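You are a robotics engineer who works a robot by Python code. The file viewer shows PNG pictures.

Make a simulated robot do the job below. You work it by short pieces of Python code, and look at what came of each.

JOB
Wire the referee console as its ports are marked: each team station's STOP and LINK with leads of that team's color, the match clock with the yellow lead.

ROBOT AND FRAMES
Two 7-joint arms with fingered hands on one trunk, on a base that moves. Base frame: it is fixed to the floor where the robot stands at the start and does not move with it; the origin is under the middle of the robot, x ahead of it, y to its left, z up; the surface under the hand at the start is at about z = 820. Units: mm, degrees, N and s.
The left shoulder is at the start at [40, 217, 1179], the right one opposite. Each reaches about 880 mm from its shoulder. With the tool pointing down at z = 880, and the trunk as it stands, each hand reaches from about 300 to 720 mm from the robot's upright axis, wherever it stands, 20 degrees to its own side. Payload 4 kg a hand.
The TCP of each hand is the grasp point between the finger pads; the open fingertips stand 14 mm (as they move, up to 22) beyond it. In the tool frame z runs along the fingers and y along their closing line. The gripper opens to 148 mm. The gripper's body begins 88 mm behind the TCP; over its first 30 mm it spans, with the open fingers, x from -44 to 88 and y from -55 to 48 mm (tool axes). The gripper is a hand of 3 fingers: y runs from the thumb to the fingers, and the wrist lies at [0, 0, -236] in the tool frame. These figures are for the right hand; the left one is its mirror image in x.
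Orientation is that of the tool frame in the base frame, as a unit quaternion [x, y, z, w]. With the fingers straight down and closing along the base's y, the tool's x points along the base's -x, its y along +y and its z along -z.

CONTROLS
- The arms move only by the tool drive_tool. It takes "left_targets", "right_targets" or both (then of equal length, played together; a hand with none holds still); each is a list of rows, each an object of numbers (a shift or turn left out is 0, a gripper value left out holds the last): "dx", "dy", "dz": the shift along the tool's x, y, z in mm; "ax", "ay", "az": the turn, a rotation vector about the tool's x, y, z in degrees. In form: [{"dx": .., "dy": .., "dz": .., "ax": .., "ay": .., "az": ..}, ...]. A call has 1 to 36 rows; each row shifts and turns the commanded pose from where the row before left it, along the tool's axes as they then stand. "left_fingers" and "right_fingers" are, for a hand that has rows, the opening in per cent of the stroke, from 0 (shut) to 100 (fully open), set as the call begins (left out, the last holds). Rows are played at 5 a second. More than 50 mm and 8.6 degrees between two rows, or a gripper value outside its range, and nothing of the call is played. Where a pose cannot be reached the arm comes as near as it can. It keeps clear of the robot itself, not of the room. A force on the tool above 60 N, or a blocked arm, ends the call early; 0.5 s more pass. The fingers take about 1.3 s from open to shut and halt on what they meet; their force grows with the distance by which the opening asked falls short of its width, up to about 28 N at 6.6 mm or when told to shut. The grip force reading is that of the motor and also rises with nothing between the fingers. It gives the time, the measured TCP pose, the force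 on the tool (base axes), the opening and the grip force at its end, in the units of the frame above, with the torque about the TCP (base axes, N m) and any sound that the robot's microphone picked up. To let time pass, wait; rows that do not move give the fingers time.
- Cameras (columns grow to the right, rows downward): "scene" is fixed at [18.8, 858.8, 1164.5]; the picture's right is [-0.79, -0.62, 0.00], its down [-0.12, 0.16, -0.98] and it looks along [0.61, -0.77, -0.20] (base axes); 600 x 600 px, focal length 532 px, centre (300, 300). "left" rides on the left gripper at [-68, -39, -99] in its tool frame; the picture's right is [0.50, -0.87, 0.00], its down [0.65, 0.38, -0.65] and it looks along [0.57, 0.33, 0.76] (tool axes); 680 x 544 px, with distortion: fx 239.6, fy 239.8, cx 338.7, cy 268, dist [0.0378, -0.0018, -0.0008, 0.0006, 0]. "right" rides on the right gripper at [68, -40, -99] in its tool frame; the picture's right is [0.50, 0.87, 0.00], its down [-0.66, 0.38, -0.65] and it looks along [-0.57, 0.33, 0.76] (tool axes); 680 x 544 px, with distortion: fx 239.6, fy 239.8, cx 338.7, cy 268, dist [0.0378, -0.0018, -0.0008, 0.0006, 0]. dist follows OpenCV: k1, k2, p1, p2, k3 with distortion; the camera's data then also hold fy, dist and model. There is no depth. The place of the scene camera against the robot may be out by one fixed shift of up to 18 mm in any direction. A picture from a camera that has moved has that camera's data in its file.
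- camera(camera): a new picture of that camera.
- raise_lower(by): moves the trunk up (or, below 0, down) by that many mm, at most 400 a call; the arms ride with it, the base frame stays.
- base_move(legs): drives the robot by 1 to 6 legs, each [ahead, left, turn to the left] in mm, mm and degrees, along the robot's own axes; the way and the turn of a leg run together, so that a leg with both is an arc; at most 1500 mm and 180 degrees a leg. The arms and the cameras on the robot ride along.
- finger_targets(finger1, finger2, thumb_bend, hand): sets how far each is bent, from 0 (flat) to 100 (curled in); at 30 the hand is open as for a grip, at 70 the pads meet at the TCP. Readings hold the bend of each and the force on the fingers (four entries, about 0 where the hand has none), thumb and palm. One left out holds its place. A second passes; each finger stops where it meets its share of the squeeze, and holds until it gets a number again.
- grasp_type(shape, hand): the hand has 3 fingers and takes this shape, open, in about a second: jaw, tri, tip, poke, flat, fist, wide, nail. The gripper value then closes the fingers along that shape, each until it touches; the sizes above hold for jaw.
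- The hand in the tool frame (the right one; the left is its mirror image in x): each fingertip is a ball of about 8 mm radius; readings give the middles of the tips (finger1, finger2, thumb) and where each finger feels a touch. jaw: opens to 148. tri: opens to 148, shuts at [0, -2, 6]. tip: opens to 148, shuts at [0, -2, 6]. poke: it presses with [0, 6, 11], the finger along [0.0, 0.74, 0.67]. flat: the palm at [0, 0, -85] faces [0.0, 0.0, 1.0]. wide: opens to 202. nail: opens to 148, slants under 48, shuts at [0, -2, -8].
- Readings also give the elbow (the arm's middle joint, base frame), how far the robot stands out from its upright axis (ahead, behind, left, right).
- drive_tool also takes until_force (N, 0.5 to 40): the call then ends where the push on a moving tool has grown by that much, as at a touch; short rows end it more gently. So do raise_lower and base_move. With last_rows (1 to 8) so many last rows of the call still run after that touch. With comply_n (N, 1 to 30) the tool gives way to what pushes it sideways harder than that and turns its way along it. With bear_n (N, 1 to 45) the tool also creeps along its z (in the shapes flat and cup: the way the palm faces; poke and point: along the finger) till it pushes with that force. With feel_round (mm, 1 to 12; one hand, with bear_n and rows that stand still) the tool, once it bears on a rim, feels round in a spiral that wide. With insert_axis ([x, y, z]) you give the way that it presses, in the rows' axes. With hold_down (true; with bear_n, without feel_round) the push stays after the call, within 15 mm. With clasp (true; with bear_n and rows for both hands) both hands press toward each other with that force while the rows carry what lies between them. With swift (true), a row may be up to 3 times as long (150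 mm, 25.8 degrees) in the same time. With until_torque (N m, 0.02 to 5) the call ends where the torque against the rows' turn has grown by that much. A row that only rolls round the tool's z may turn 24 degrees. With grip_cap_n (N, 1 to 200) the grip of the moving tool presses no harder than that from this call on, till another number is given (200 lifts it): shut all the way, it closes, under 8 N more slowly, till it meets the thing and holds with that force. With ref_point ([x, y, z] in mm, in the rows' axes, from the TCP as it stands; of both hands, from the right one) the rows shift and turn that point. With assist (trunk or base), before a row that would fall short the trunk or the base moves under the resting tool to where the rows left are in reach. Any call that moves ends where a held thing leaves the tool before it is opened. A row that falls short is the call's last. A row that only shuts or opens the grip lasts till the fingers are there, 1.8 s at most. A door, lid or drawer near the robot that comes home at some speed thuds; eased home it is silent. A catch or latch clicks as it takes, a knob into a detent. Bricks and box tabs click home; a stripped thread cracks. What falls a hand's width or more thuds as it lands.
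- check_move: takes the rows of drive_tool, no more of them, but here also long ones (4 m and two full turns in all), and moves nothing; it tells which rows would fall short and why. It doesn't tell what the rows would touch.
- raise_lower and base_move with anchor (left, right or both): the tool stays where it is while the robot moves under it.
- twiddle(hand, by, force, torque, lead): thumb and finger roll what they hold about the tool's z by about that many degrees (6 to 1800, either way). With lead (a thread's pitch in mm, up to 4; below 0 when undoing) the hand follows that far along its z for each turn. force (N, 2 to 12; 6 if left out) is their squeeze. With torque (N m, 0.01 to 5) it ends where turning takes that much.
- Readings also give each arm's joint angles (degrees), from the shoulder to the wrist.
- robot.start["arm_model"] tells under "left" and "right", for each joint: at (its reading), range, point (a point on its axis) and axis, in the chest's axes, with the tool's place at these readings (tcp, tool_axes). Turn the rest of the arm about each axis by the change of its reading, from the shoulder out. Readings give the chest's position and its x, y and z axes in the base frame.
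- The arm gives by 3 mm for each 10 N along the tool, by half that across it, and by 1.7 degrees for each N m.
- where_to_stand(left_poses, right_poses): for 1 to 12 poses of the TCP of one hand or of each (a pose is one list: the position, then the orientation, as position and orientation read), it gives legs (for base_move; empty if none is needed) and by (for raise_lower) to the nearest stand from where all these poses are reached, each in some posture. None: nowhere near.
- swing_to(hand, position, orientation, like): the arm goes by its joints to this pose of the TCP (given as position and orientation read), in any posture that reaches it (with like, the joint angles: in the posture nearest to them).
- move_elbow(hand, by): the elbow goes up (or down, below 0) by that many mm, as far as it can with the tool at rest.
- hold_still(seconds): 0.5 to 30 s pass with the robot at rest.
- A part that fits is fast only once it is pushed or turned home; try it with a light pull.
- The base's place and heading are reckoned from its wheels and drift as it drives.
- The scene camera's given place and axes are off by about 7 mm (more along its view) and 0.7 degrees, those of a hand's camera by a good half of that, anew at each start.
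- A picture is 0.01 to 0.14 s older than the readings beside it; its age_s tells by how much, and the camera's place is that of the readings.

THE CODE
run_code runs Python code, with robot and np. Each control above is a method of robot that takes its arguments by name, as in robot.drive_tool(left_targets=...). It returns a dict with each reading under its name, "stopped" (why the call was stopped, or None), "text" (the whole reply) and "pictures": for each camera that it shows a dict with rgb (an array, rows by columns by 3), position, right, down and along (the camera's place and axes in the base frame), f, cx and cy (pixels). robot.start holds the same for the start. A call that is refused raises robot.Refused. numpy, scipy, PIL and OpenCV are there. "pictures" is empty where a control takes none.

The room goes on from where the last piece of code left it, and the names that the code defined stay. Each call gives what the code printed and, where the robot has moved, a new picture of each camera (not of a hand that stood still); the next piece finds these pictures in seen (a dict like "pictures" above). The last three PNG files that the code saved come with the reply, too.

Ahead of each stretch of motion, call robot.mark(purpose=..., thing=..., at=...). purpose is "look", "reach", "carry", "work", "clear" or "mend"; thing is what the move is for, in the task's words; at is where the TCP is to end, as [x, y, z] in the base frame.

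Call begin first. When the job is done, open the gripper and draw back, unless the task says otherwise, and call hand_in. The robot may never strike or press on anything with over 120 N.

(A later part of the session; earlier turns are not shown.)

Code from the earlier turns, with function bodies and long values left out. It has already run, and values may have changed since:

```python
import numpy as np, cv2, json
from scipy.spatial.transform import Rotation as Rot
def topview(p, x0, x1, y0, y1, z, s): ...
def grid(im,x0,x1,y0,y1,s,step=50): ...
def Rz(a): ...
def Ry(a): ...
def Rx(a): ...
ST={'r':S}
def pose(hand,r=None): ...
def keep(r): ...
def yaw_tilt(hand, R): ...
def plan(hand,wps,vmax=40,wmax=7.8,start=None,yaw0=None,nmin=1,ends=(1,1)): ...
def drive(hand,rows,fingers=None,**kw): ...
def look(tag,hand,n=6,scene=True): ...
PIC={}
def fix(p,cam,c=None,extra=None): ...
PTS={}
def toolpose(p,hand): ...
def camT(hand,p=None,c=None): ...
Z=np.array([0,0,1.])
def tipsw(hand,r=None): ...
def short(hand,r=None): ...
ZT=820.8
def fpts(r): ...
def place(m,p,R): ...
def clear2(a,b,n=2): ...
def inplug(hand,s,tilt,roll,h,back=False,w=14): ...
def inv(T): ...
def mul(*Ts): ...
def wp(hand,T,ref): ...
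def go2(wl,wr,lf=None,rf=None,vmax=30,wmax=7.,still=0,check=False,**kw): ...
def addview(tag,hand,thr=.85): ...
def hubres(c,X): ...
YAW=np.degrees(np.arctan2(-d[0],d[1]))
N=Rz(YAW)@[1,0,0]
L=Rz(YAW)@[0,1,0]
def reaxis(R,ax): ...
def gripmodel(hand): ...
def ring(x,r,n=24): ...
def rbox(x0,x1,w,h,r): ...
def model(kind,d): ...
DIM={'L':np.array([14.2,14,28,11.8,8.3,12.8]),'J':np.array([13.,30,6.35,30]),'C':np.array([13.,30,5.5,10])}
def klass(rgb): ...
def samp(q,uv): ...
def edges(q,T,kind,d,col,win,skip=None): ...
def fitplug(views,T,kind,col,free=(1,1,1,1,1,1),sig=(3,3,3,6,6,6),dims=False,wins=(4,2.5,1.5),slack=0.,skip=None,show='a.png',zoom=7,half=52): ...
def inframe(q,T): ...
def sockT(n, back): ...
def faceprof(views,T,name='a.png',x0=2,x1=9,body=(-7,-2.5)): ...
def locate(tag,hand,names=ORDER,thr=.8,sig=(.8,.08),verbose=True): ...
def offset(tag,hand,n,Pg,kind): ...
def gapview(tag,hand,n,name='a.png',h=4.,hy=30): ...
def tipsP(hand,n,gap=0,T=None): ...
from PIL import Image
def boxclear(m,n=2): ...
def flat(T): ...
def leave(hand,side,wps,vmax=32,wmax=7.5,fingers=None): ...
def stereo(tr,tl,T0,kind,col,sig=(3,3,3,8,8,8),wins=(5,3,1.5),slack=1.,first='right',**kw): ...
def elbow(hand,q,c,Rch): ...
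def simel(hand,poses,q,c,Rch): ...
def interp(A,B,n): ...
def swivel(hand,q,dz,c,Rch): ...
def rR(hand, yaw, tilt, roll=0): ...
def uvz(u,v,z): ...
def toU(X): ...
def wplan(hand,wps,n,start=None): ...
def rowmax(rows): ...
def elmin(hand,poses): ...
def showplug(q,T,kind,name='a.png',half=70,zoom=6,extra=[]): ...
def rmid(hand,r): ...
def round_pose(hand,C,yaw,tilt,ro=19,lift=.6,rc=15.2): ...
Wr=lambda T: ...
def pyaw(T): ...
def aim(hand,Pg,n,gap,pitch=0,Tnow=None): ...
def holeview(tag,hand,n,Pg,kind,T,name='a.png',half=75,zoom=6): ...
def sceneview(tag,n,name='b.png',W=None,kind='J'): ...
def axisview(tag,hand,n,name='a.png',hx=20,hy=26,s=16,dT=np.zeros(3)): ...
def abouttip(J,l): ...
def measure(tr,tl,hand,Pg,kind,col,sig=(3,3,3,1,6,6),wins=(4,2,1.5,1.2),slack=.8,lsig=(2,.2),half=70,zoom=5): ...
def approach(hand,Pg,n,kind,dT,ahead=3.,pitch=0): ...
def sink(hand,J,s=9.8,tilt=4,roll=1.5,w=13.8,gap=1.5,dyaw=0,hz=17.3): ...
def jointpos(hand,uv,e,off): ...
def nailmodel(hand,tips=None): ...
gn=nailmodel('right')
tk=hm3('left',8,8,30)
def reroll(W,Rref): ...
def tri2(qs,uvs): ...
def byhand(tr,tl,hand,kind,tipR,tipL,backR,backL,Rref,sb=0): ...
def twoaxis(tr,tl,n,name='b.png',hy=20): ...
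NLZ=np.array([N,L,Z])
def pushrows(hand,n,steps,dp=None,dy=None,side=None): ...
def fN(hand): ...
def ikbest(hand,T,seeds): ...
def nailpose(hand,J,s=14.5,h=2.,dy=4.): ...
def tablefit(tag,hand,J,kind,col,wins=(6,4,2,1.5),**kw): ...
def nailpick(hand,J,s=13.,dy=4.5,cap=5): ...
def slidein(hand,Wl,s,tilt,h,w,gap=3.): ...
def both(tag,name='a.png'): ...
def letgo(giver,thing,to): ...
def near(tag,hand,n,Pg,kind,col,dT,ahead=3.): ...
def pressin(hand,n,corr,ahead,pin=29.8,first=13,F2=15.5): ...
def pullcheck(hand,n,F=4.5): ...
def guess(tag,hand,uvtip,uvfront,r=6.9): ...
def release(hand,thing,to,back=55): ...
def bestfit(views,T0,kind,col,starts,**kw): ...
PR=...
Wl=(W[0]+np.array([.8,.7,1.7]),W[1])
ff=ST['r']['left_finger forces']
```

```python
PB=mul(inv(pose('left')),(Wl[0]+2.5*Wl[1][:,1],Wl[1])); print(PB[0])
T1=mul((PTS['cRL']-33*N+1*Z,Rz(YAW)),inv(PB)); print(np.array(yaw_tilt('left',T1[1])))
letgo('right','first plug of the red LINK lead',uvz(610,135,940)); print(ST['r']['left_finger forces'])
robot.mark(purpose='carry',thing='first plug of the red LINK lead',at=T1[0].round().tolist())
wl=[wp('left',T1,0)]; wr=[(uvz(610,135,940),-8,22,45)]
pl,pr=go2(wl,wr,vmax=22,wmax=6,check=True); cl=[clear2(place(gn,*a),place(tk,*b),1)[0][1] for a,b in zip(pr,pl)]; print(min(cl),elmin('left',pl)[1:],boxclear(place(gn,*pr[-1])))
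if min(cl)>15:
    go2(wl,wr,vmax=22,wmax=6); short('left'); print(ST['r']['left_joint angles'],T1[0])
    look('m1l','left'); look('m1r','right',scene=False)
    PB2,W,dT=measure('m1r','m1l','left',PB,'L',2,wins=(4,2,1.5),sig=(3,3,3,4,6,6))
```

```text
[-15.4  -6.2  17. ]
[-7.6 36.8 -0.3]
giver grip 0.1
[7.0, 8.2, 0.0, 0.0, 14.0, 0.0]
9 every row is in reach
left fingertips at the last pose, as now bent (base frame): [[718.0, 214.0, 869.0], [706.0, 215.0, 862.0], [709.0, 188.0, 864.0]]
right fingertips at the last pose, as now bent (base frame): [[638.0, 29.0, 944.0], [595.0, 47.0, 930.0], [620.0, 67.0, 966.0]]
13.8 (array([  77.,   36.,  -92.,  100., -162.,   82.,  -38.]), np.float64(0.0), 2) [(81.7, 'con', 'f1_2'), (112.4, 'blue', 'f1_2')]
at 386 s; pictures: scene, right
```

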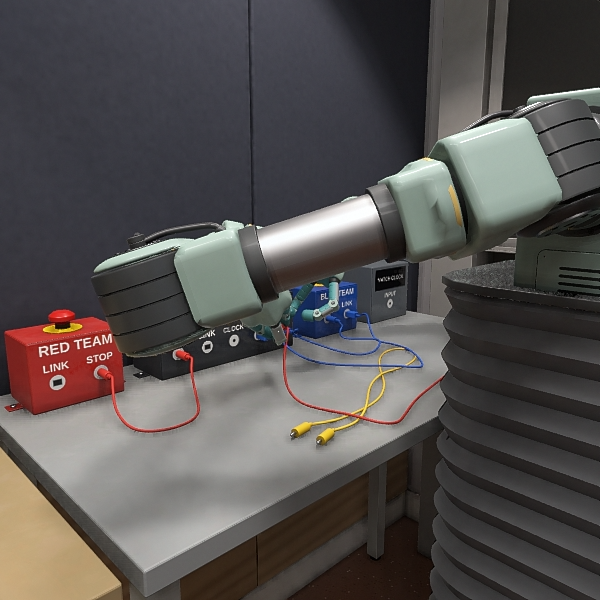

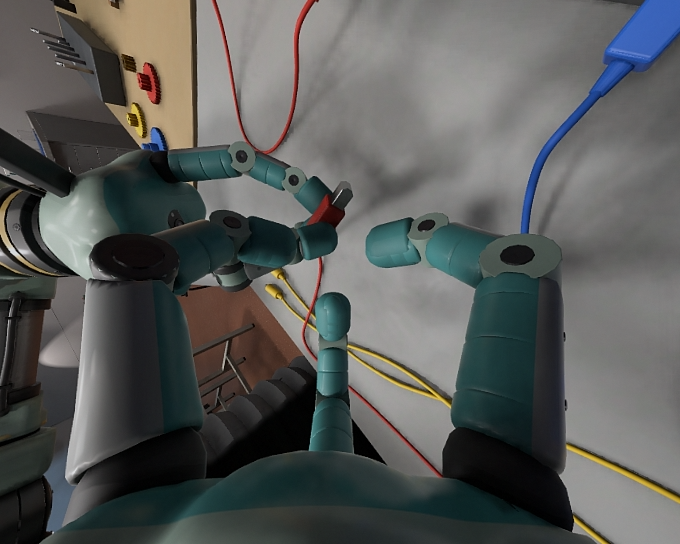

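```python
print(cl)
keep(robot.finger_targets(thumb_bend=76,hand='left')); short('left')
look('h17r','right',scene=False); look('h17l','left',scene=False)
Tl=toolpose(PIC['h17l']['left'],'left')
W=stereo('h17r','h17l',mul(Tl,PB),'L',2,wins=(4,2,1.5),sig=(3,3,3,4,6,6),first='left'); PB=mul(inv(Tl),W); print(PB[0],np.array(yaw_tilt('left',inv(PB)[1])),(tipsw('left')-W[0])@W[1])
```

```text
[13.8, 16.5, 23.3, 34.2, 47.5, 62.2, 77.8, 93.4, 96.1]
t 387.3 stop: None | p [608.6 169.2 917.3] ytr [-10.1  25.4 -42.4] F [-0.3, -1.0, 0.6] mean [-0.18, -0.04, -0.04] T [0.02, -0.01, -0.02]
   bend [68.0, 68.0, 68.0] ff [9.6, 10.2, 0.1, 0.0, 18.7, 0.0] grip 19.5 tips [[-6.3, 9.1, 7.5], [6.7, 9.1, 6.4], [-0.2, -16.5, 9.4]]
   + left_touch [[-6.5, 4.3, 6.7], [7.0, 4.3, 6.9], [0.2, -13.2, 8.9]]
   + stops so far 1
fit n [85, 60] rms px 0.44 d [-0.2  2.2 -1.9  1.1  0.5  0.9] +- [0.1 0.1 0.4 0.6 0.3 0.2] shift [[-0.3 -0.8 -0.2]]
[-14.1  -4.   18.4] [-0.9 37.3 -1.4] [[-12.7  14.1   3.7]
 [-23.7  14.   -3.3]
 [-16.8 -11.6  -0.9]]
at 387 s; pictures: scene, a.png
```

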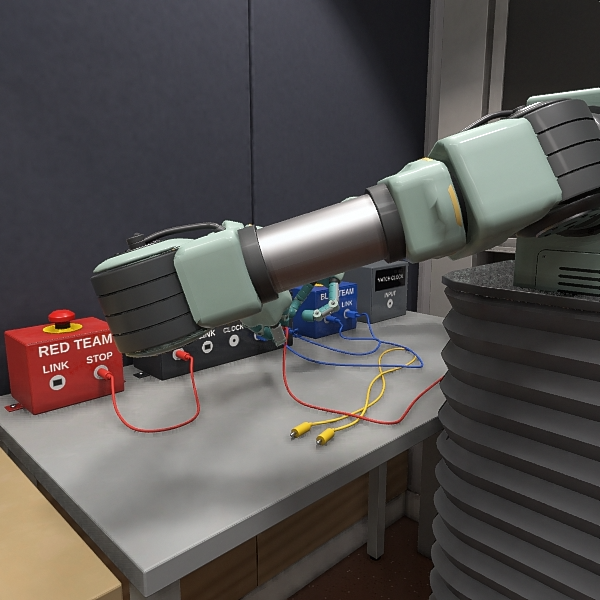

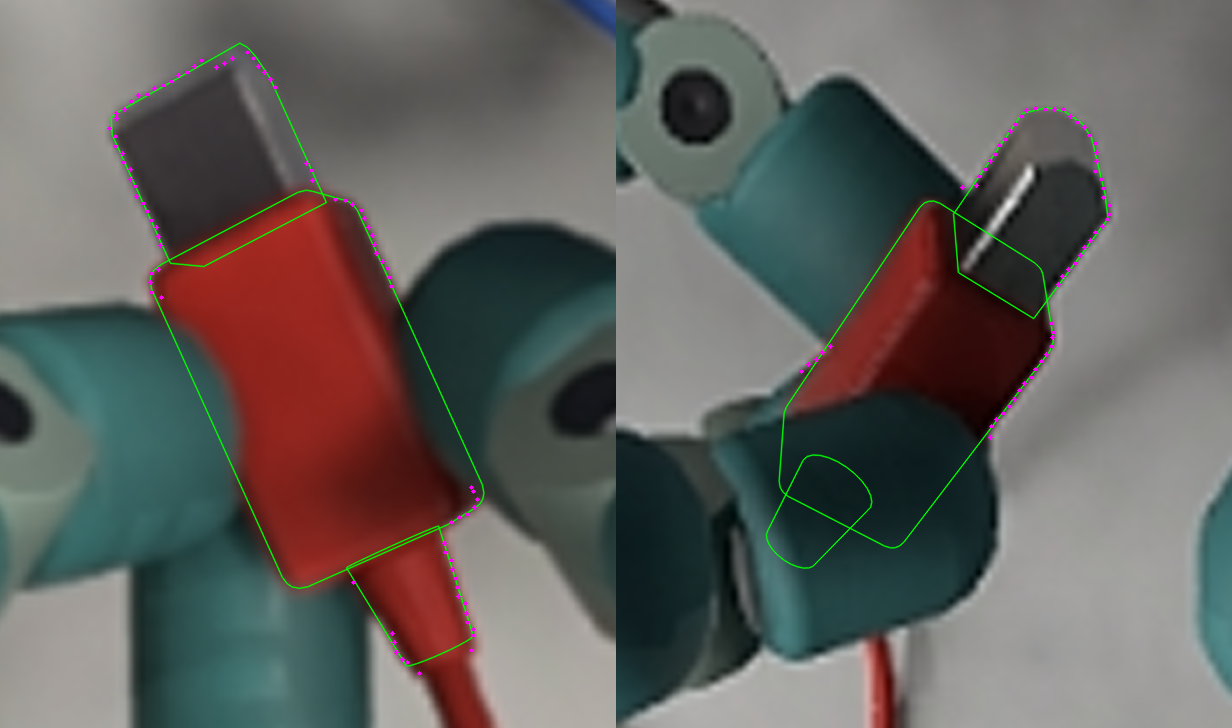

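```python
T1=mul((PTS['cRL']-(13.2+11)*N+.5*Z,Rz(YAW)),inv(PB)); T1=(T1[0]-1.2*N-1.2*L,T1[1]); print(boxclear(place(gripmodel('left'),*mul(sockT('cRL',0),inv(PB)))))
wl=[wp('left',(T1[0]-16*N-3*L+8*Z,T1[1]@np.eye(3)),0),wp('left',T1,0)]; wr=[(uvz(610,135,940),-8,22,45)]
go2(wl,wr,vmax=22,wmax=6.5); short('left'); print(ST['r']['left_joint angles'],T1[0])
look('m1l','left'); look('m1r','right',scene=False)
PB2,W,dT=measure('m1r','m1l','left',PB,'L',2,wins=(2.5,1.5,1.2),sig=(1,1,1,2,2,2))
print('tip',NLZ@(W[0]+W[1][:,0]*13.2-PTS['cRL']),Rot.from_matrix(Rz(YAW).T@W[1]).as_euler('xyz',degrees=True))
```

```text
[(3.6, 'con', 'f-1'), (127.9, 'red', 'palm')]
t 390.2 stop: None | p [712.8 202.9 871. ] ytr [-9.3 37.6 -1.4] F [0.1, 0.1, -0.3] mean None T [0.02, 0.01, -0.02]
   bend [68.0, 68.0, 68.0] ff [9.5, 10.4, 0.0, 0.0, 18.6, 0.0] grip 19.4 tips [[-6.3, 9.1, 7.5], [6.7, 9.1, 6.4], [-0.2, -16.5, 9.4]]
   + left_touch [[-7.3, 4.3, 7.2], [7.5, 3.6, 7.4], [0.4, -14.1, 8.9]]
   + left joints allow a turn about the tool's z of [180.0, -210.0]
   + right joints allow a turn about the tool's z of [240.0, -240.0]
   + stops so far 1
[75.8, 36.7, -90.6, 101.0, -161.8, 80.2, -39.1] [714.6 205.3 871.1]
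seen ['cRL', 'cC'] shift NLZ [0.2 1.4 0.2] +- [0.8 1.  1.2] res [ 0.1 -0.  -0.1  0. ]
seen ['cRL', 'cC'] shift NLZ [ 0.4 -0.6  0.3] +- [0.2 0.2 0.5] res [-0. -0.  0.  0.]
fit n [81, 38] rms px 0.55 d [-1.   0.8 -2.  -5.8  0.6  0.8] +- [0.1 0.1 0.4 1.2 1.2 0.4] shift [[0.9 0.1 1.5]]
plug in tool [-12.   -3.1  19.3] pitch -0.4 yaw 0.1 tips [[-11.4  12.1   6.7]
 [-22.4  12.9  -0.3]
 [-15.8 -12.9  -0.5]]
tip [-11.9  -2.5  -1.6] [-5.8  0.4  0.1]
at 390 s; pictures: scene, right, left, a.png
```

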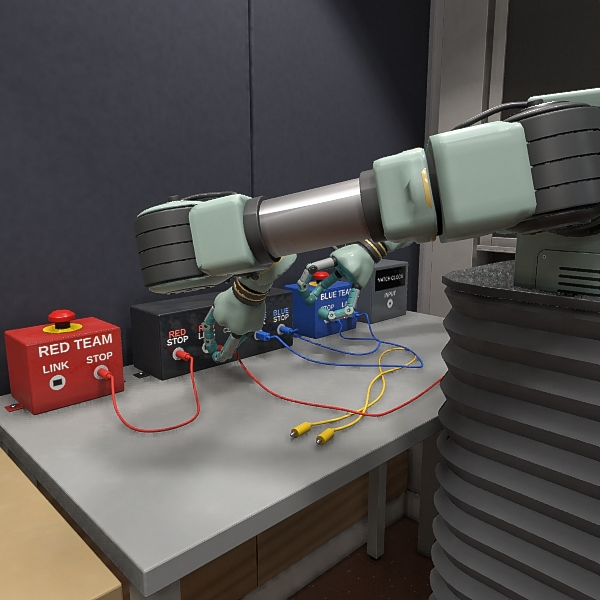

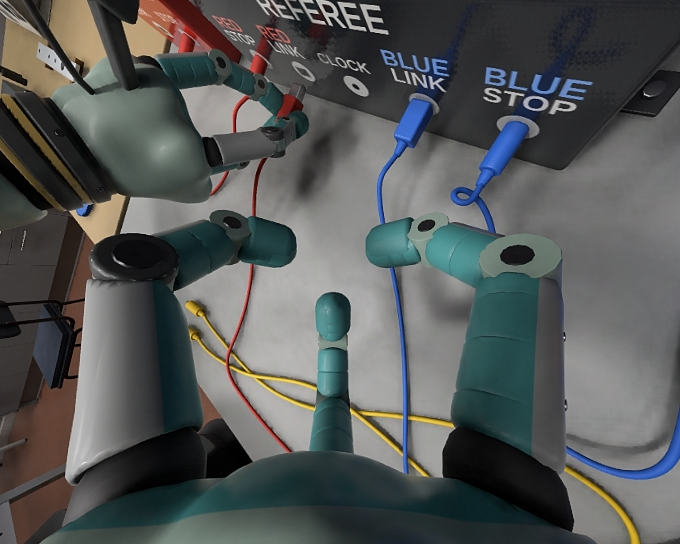

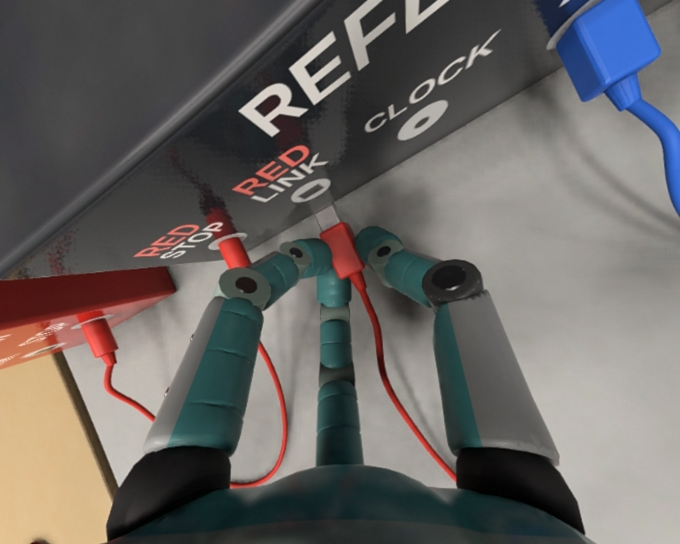

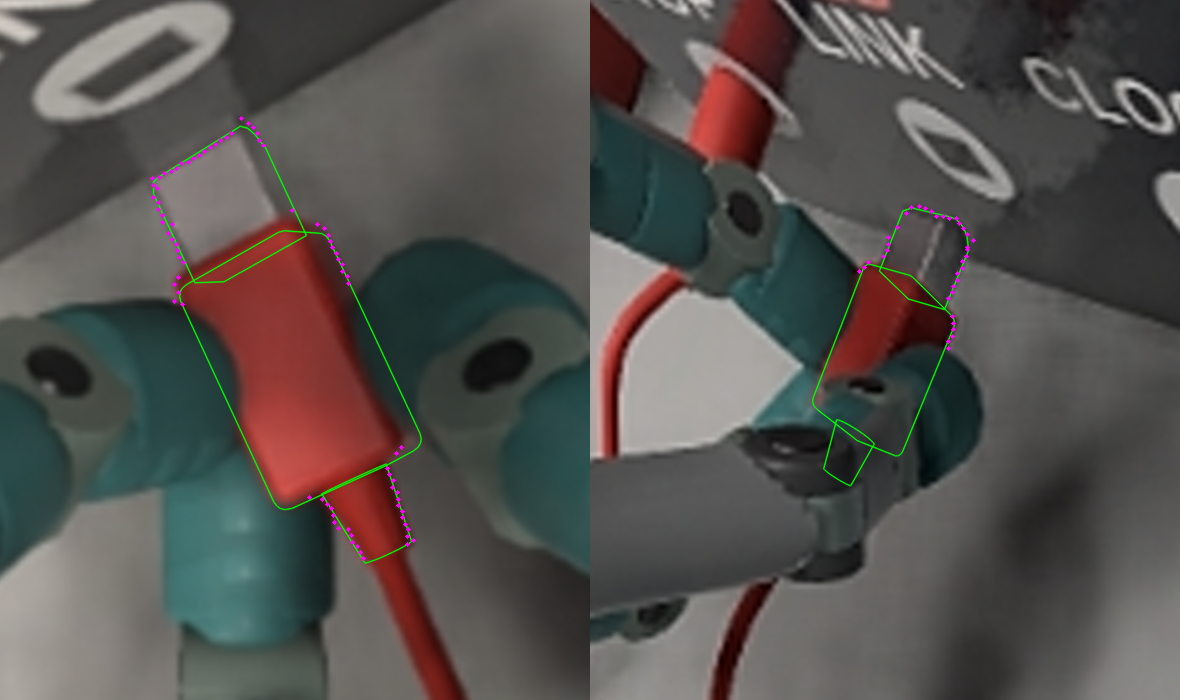

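```python
showplug(camT('left',PIC['m1l']['left']),PB,'L','a.png',half=55,zoom=7)
T_=locate('m1l','left',sig=(2,.2)); Wp=mul(T_,PB); print('tip',NLZ@(Wp[0]+Wp[1][:,0]*13.2-PTS['cRL']),Rot.from_matrix(Rz(YAW).T@Wp[1]).as_euler('xyz',degrees=True))
Tr_=locate('m1r','right',sig=(2,.2)); showplug(inframe(camT('right',PIC['m1r']['right']),inv(Tr_)),Wp,'L','c.png',half=35,zoom=11)
twoaxis('m1r','m1l','cRL')
```

```text
seen ['cRL', 'cC'] shift NLZ [ 0.4 -0.6  0.3] +- [0.2 0.2 0.5] res [-0. -0.  0.  0.]
tip [-10.9  -3.5   0.5] [ 0.1 -0.3 -0.7]
seen ['cRL', 'cC'] shift NLZ [0.2 1.4 0.2] +- [0.8 1.  1.2] res [ 0.1 -0.  -0.1  0. ]
left camera at [-48.9 -36.8 129.2] slope -0.28
right camera at [ -90.5 -218.2  186.6] slope -1.17
at 390 s; pictures: a.png, c.png, b.png
```

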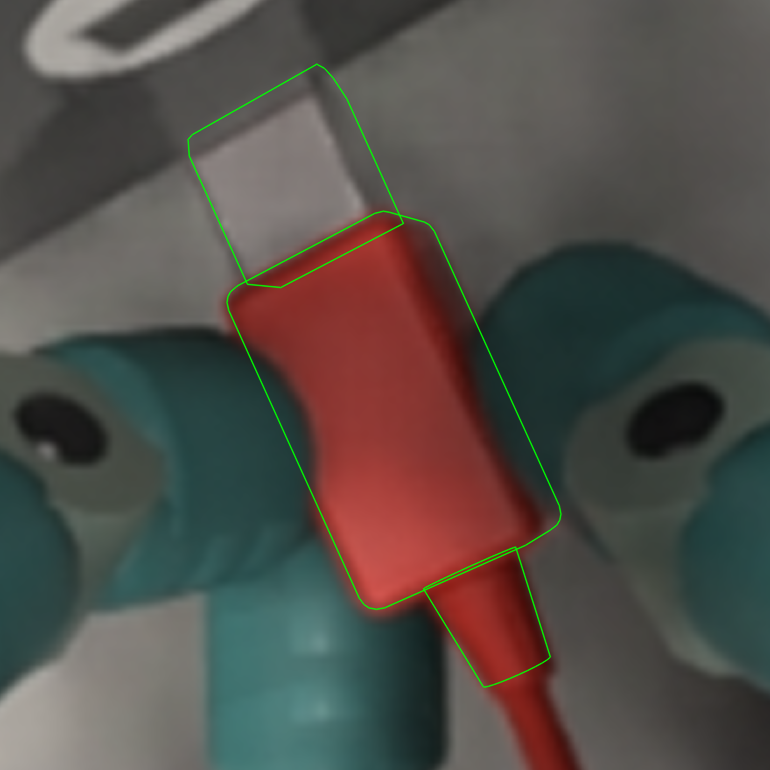

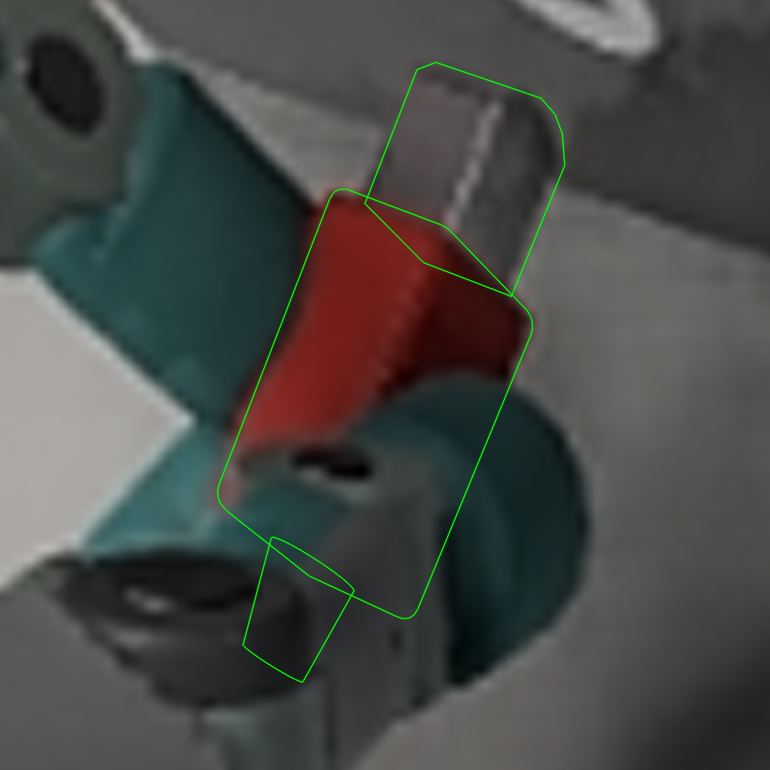

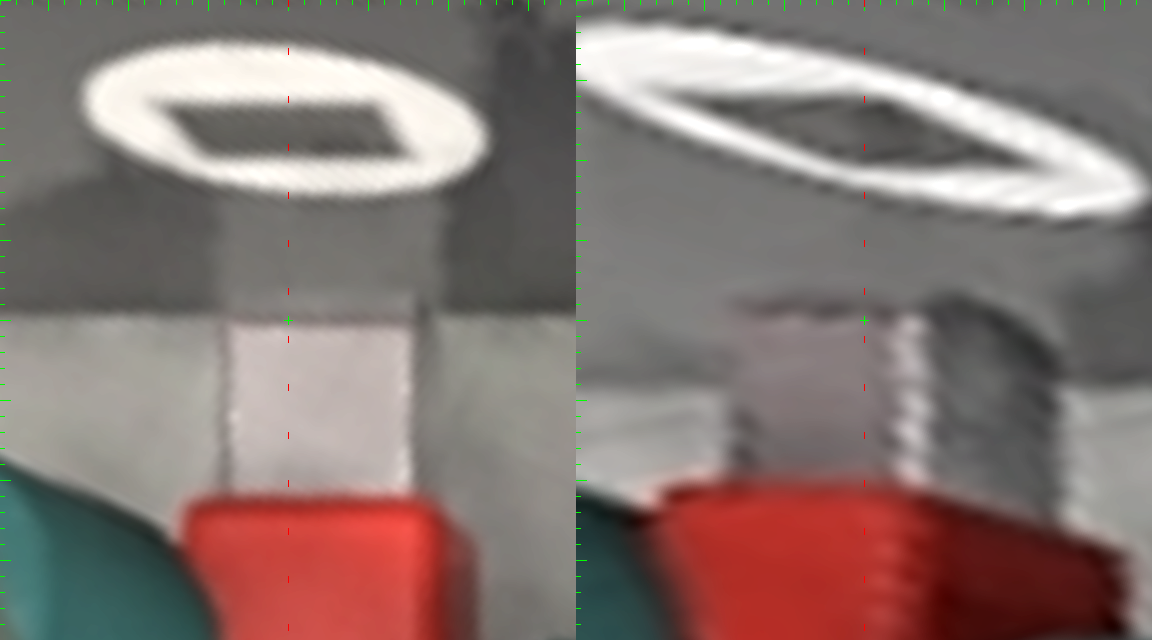

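```python
robot.mark(purpose='work',thing='first plug of the red LINK lead into the console RED LINK port',at=mul(sockT('cRL',0),inv(PB))[0].round().tolist())
corr=3.4*L-.9*Z
drive('left',pushrows('left','cRL',[3.5,3,2],dy=[.4,.2,0],side=[corr*.5,corr*.4,corr*.1])+[dict(dx=0.)]); fN('left')
def lcheck(tag,hand,n,Pg,kind='L'):
    look(tag+'l','left',scene=False); look(tag+'r','right',scene=False)
    T_=locate(tag+hand[0],hand,sig=(2,.2)); Wp=mul(T_,Pg); print('tip',NLZ@(Wp[0]+Wp[1][:,0]*DIM[kind][-1]-PTS[n]),Rot.from_matrix(Rz(YAW).T@Wp[1]).as_euler('xyz',degrees=True)); twoaxis(tag+'r',tag+'l',n)
lcheck('m2','left','cRL',PB)
```

```text
t 391.2 stop None at [690.  299.4 871. ] F(NLZ) [ 0.1  0.9 -1.4] ff [9.4, 10.3, 0.0, 0.0, 18.7, 0.0]
seen ['cC'] shift NLZ [0.9 0.3 0.2] +- [0.6 0.5 1.9] res [-0. -0.]
tip [-2.1 -0.3  0.3] [ 0.  -0.3 -0.3]
left camera at [-39.8 -33.7 129. ] slope -0.26
right camera at [ -90.8 -218.5  187.1] slope -1.17
at 391 s; pictures: scene, left, b.png
```

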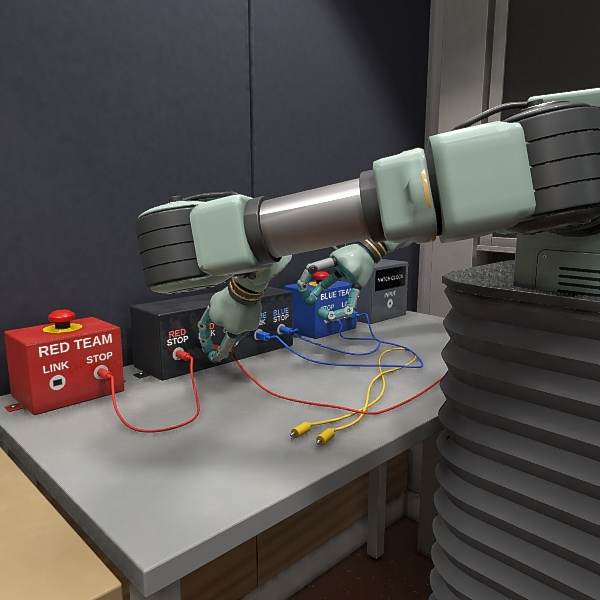

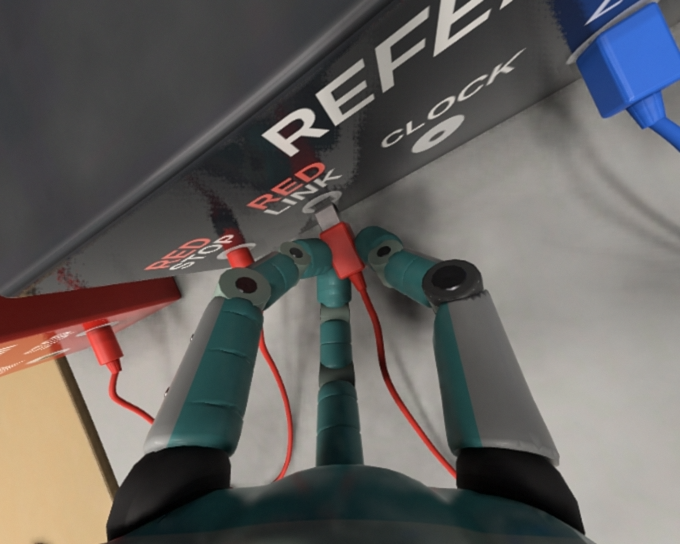

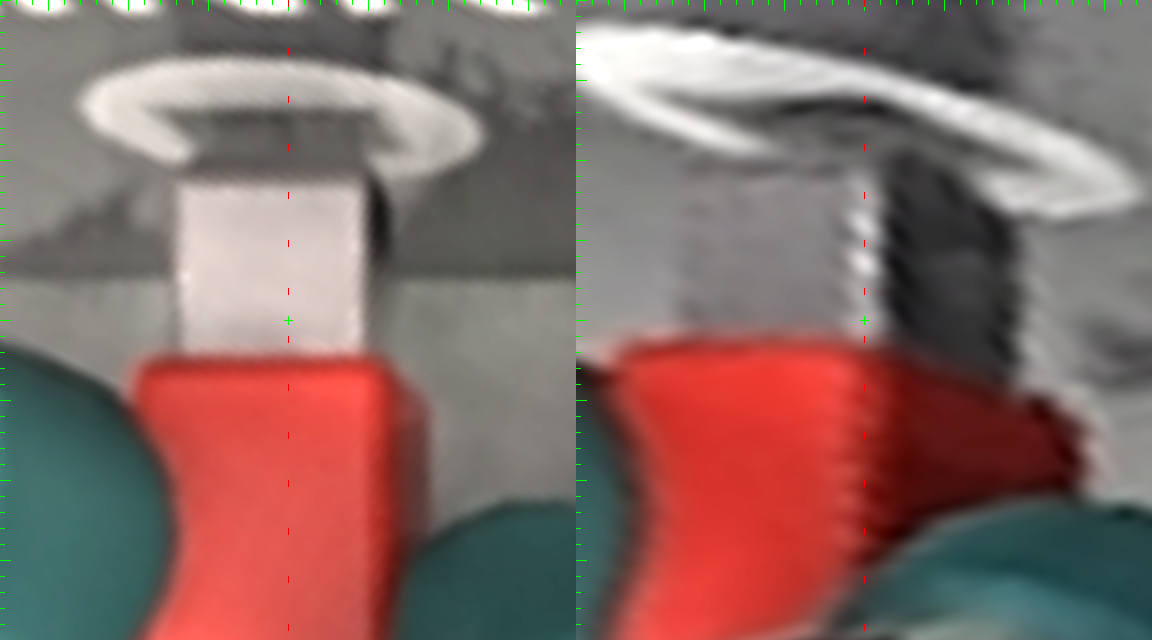

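```python
def pressL(hand,n,corr,ahead,pin=13.2,first=7,Ftot=20):
    P00=pose(hand)[0]; st=[.4,.9,1.5]+[(first+ahead-2.8)/3]*3
    drive(hand,pushrows(hand,n,st,side=[corr*.75,corr*.25]+[0]*4),until_force=8); fN(hand); d=NLZ@(pose(hand)[0]-P00); print('moved',d)
    if ST['r']['stopped'] and d[0]<ahead+3: return False
    f0=-(np.array(ST['r'][hand+'_ft_force'])@N); rest=pin+ahead-d[0]+2+.4*(Ftot-f0); k=int(np.ceil((rest-3.3)/2.6)); st=[(rest-3.3)/k]*k+[1.8,1.5]
    drive(hand,pushrows(hand,n,st),until_force=Ftot-f0); fN(hand); print('moved',NLZ@(pose(hand)[0]-P00)); return True
ok=pressL('left','cRL',.6*L-.7*Z,2.1); lcheck('m3','left','cRL',PB)
```

```text
t 392.8 stop None at [695.9 299.5 869.2] F(NLZ) [-3.7  0.7  0.2] ff [10.0, 10.3, 0.0, 0.0, 19.1, 0.1]
moved [ 5.9  0.1 -1.8]
t 394.7 stop stopped in row 7 (left hand): the force on the tool changed by as much as was asked; the commanded pose now lies on the row's line, as far along as the tool got at [702.2 299.  870. ] F(NLZ) [-5.  -1.4  2.4] ff [10.5, 11.1, 0.1, 0.1, 19.7, 0.1]
moved [12.3 -0.5 -1. ]
seen ['cC'] shift NLZ [-0.1  0.3 -0.1] +- [0.4 0.5 1.9] res [-0.  0.]
tip [10.6 -1.9 -0.1] [ 0.1  0.6 -0.5]
left camera at [-25.4 -35.2 129. ] slope -0.27
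right camera at [ -89.7 -218.5  186.2] slope -1.17
at 395 s; pictures: scene, left, b.png
```

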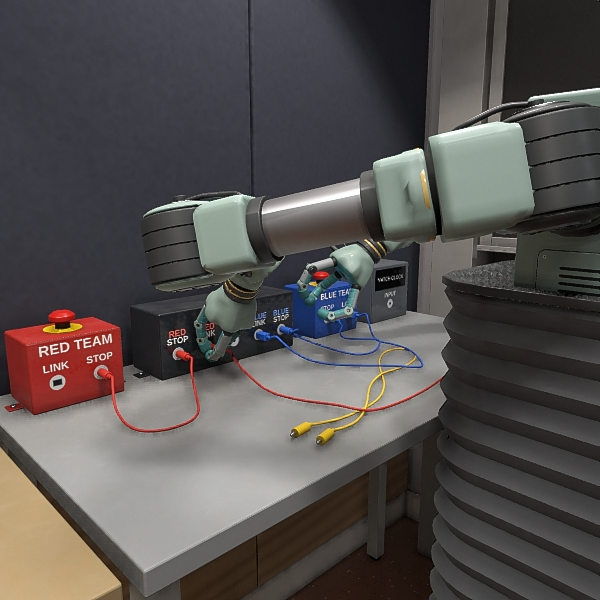

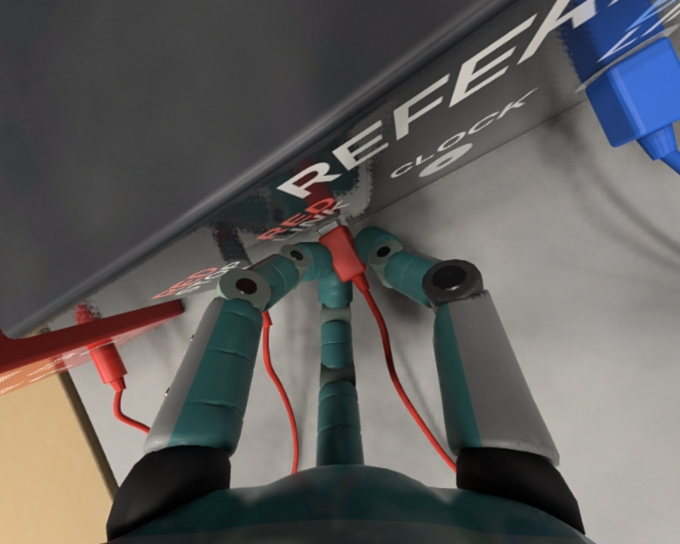

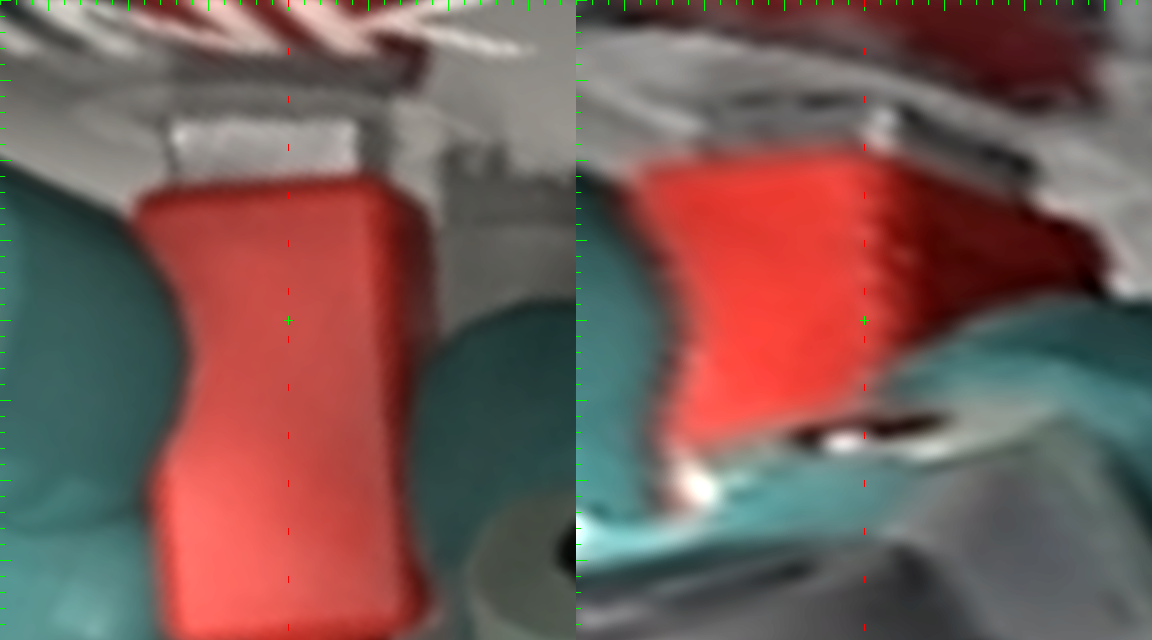

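```python
print(ST['r'].get('left_touch'),ST['r']['left_fingertips'])
P00=pose('left')[0]
drive('left',pushrows('left','cRL',[1,2.5,2.5,2,2,1.5,1.2],side=[1.2*L+.6*Z,.6*L+.3*Z]+[0]*5),until_force=21); fN('left'); print(NLZ@(pose('left')[0]-P00),ST['r'].get('left_touch')); lcheck('m4','left','cRL',PB)
```

```text
[[-5.1, 3.6, 5.7], [7.1, 4.1, 6.4], [0.7, -12.2, 8.3]] [[-5.4, 8.5, 5.6], [8.0, 8.5, 6.9], [-0.2, -16.5, 9.4]]
t 396.4 stop None at [705.8 300.4 869.3] F(NLZ) [-19.9  -2.8   1.8] ff [10.1, 11.9, 0.1, 0.0, 22.4, 0.0] snap
[ 3.5  1.4 -0.7] [[-5.4, 3.6, 6.2], [8.3, 4.0, 6.7], [-0.2, -12.0, 9.3]]
seen ['cC'] shift NLZ [-0.5  0.2 -0.1] +- [0.4 0.5 1.9] res [0. 0.]
tip [15.4 -0.2 -0.1] [-0.2  0.4 -0.3]
left camera at [-20.8 -33.  129.2] slope -0.26
right camera at [ -92.5 -219.1  187.4] slope -1.17
at 396 s; pictures: scene, left, b.png
```

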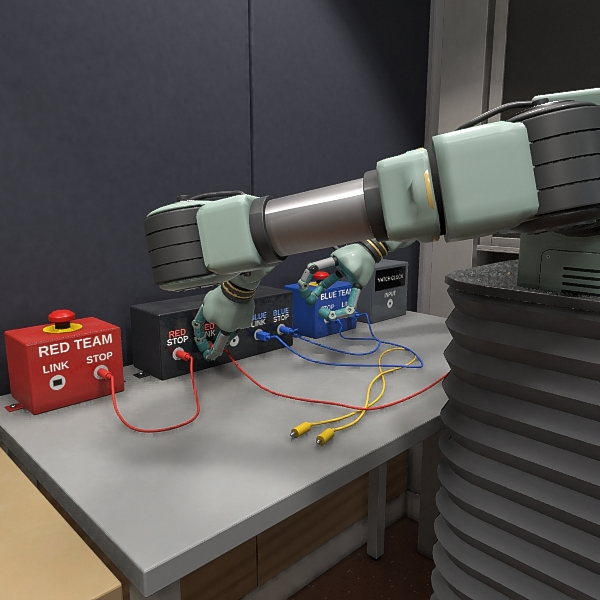

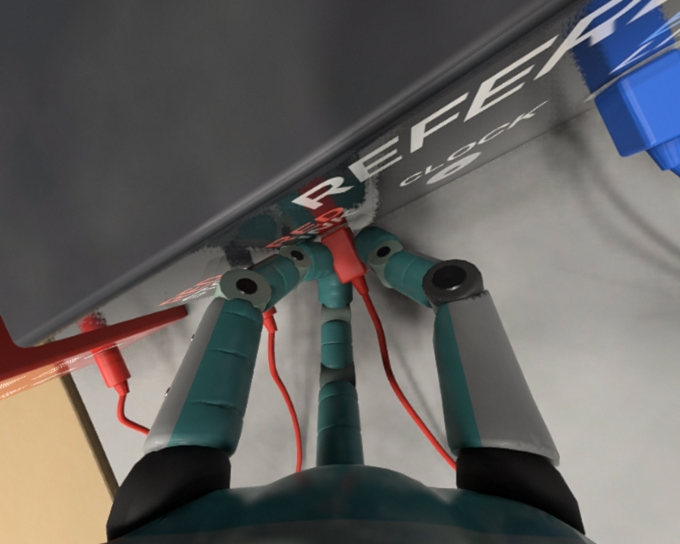

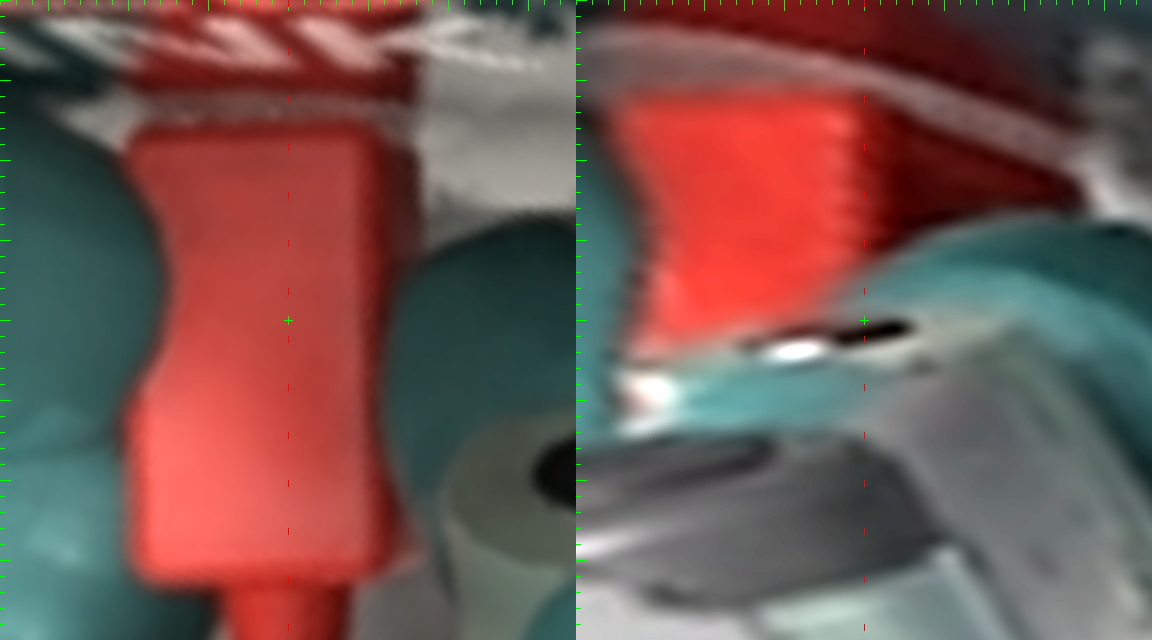

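```python
def pullcheck(hand,n,F=3.5):
    f0=-(np.array(ST['r'][hand+'_ft_force'])@N); tot=.53*(f0+F); k=max(1,int(np.ceil((tot-2.2)/3)))
    drive(hand,pushrows(hand,n,[-(tot-2.2)/k]*k+[-1.2,-1.])+[dict(dx=0.)]*2,until_force=min(40,f0+F+3)); print('pressed with',round(f0,1)); fN(hand)
pullcheck('left','cRL'); lcheck('m5','left','cRL',PB)
x0,x1,y0,y1=300,600,-200,360
Image.fromarray(np.vstack([grid(topview(fix(PIC[tg][h],h),x0,x1,y0,y1,ZT+7,2.2),x0,x1,y0,y1,2.2,50) for tg,h in(('h17l','left'),('m5r','right'))])).save('a.png')
```

```text
pressed with 19.9
t 398.2 stop None at [704.3 300.7 871.4] F(NLZ) [ 0.1 -2.6 -0.3] ff [8.9, 10.5, 0.0, 0.1, 20.7, 0.0]
seen ['cC'] shift NLZ [ 0.2  1.3 -0.3] +- [0.4 0.5 1.9] res [-0.  0.]
tip [13.4  0.2  0.5] [-0.2 -0.4 -0.1]
left camera at [-24.4 -32.9 129.3] slope -0.25
right camera at [ -90.2 -219.1  186.9] slope -1.17
at 398 s; pictures: scene, b.png, a.png
```

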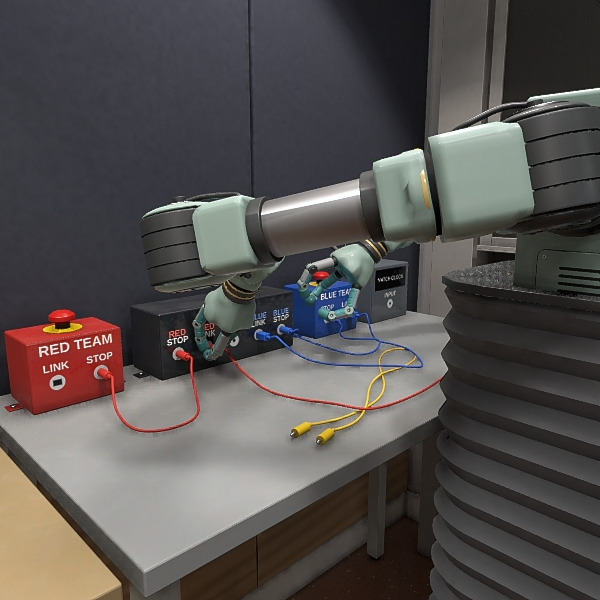

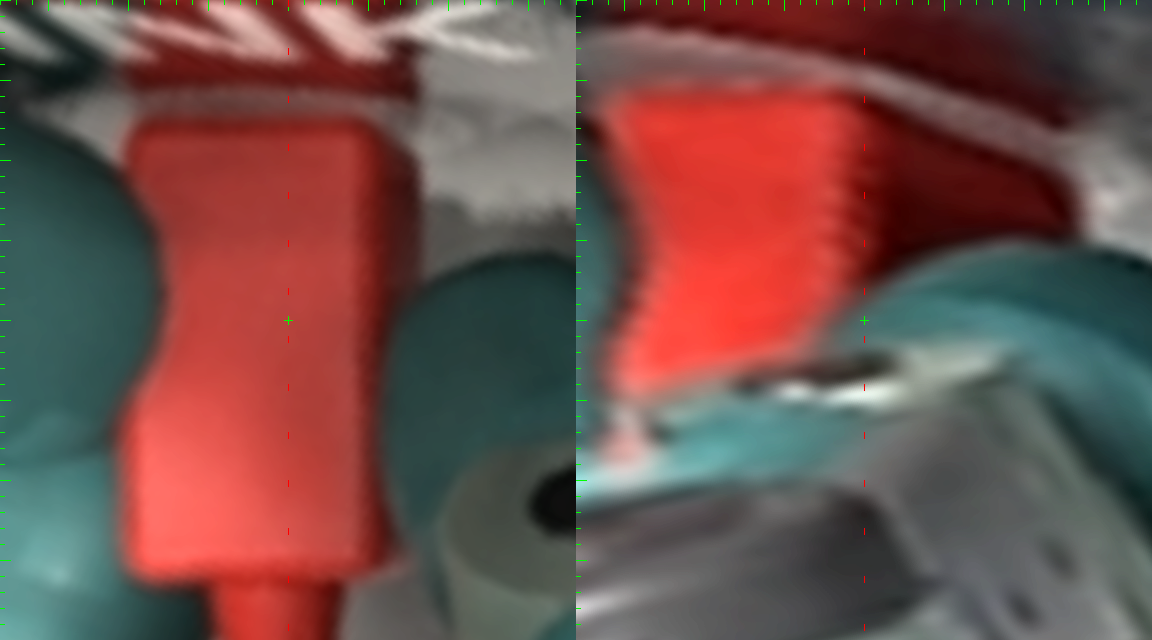

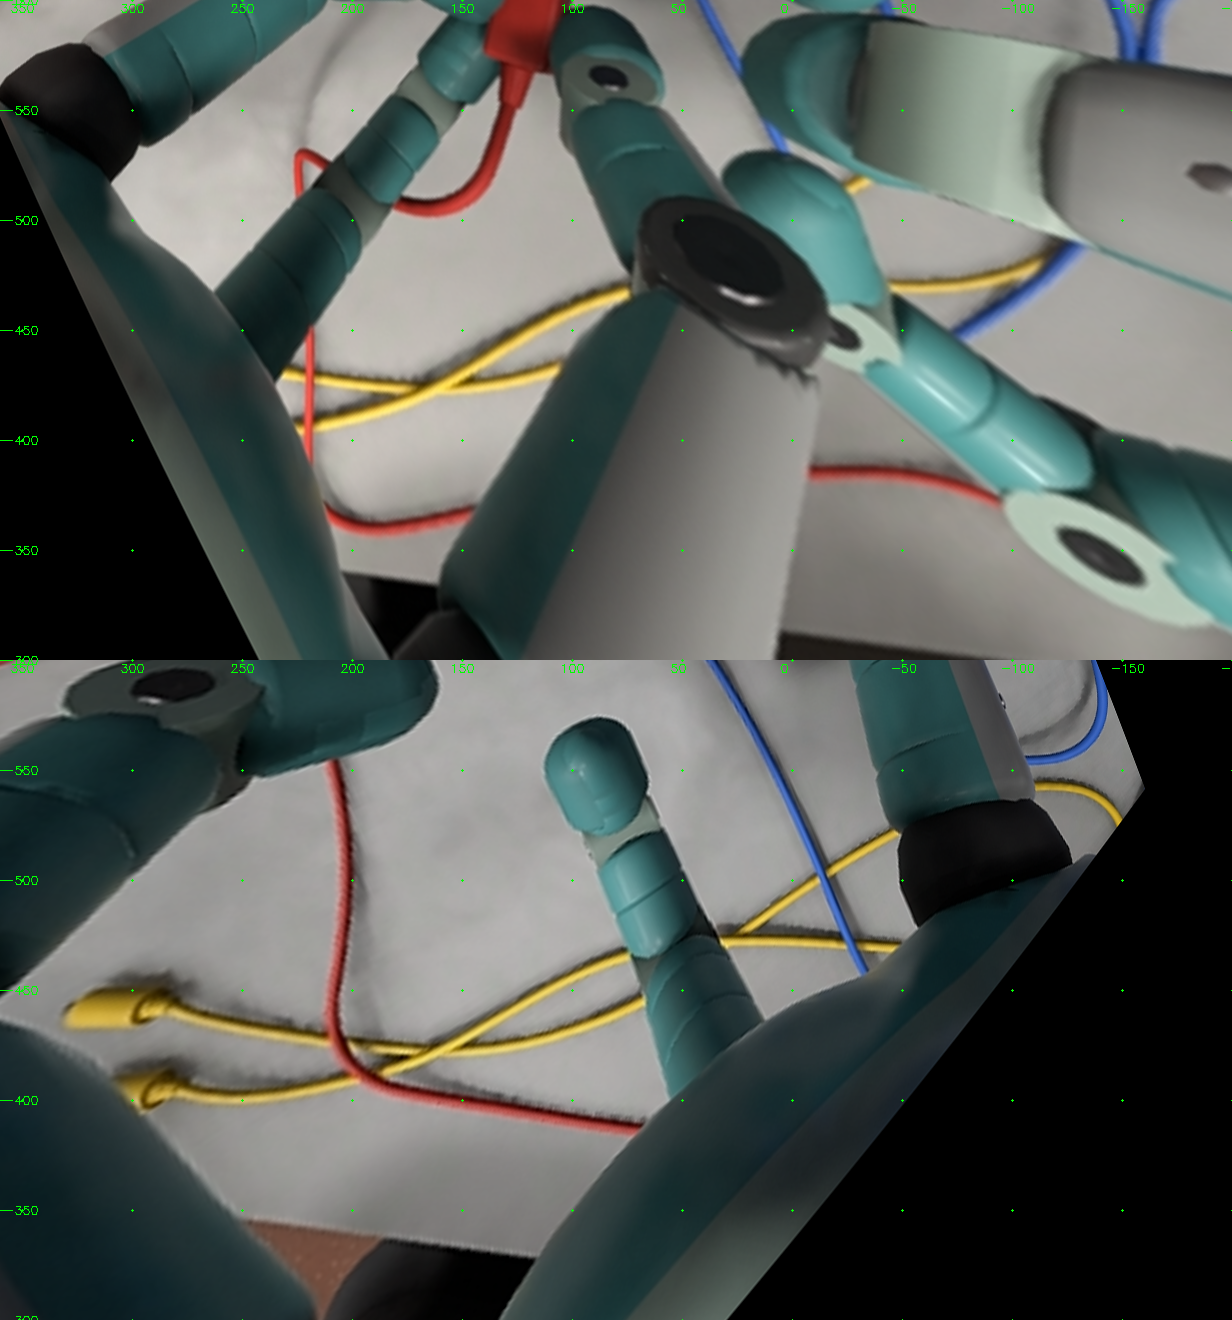

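```python
drive('left',pushrows('left','cRL',[-1.3,-1.2,-1.],side=[-.5*L,-.4*L,0])+[dict(dx=0.)]*2,until_force=4.5); fN('left'); look('m6l','left',scene=False); look('m6r','right',scene=False); twoaxis('m6r','m6l','cRL')
TpH=(uvz(600,375,920),Rz(YAW)@Rz(-10)@Ry(8)@Rx(-45)); TB=mul(TpH,inplug('left',20.5,37,0,-1,w=15.15))
J=(np.array([366.5,-139.5,ZT+7.6]),Rz(-91)@Rx(90)); Pn_,Rn_=nailpose('right',J,13.5)
wl=[(uvz(610,345,950),-10,32,-15),wp('left',(TB[0]-100*TB[1][:,2],TB[1]),0)]; wr=[(uvz(510,20,930),-48,10,20),(Pn_+48*Z,pyaw(J),0,0)]
pr,_=plan('right',wr,30,7); e=elmin('right',pr+[(Pn_,Rn_)]); print(min(e[0]),e[1:],elmin('right',plan('right',[(uvz(430,0,900),-78,0,5),(uvz(520,200,940),-45,-4,28),wp('right',mul(TpH,inv(PR)),-20)],start=(Pn_,Rn_))[0])[1:])
```

```text
t 399.6 stop stopped in row 5 (left hand): the force on the tool changed by as much as was asked; the commanded pose now lies on the row's line, as far along as the tool got at [703.9 300.5 871.6] F(NLZ) [ 5.2 -1.8 -0.4] ff [9.2, 10.6, 0.0, 0.1, 19.4, 0.0]
left camera at [-24.7 -33.2 129. ] slope -0.26
right camera at [ -90.5 -217.9  186.8] slope -1.17
-350 (array([  76.,   51., -100.,  135., -141.,   98.,   49.]), np.float64(0.0), 6) (array([  74.,   -4.,  -80.,   62., -104.,   59.,  -39.]), np.float64(0.0), 10)
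at 400 s; pictures: scene, b.png
```

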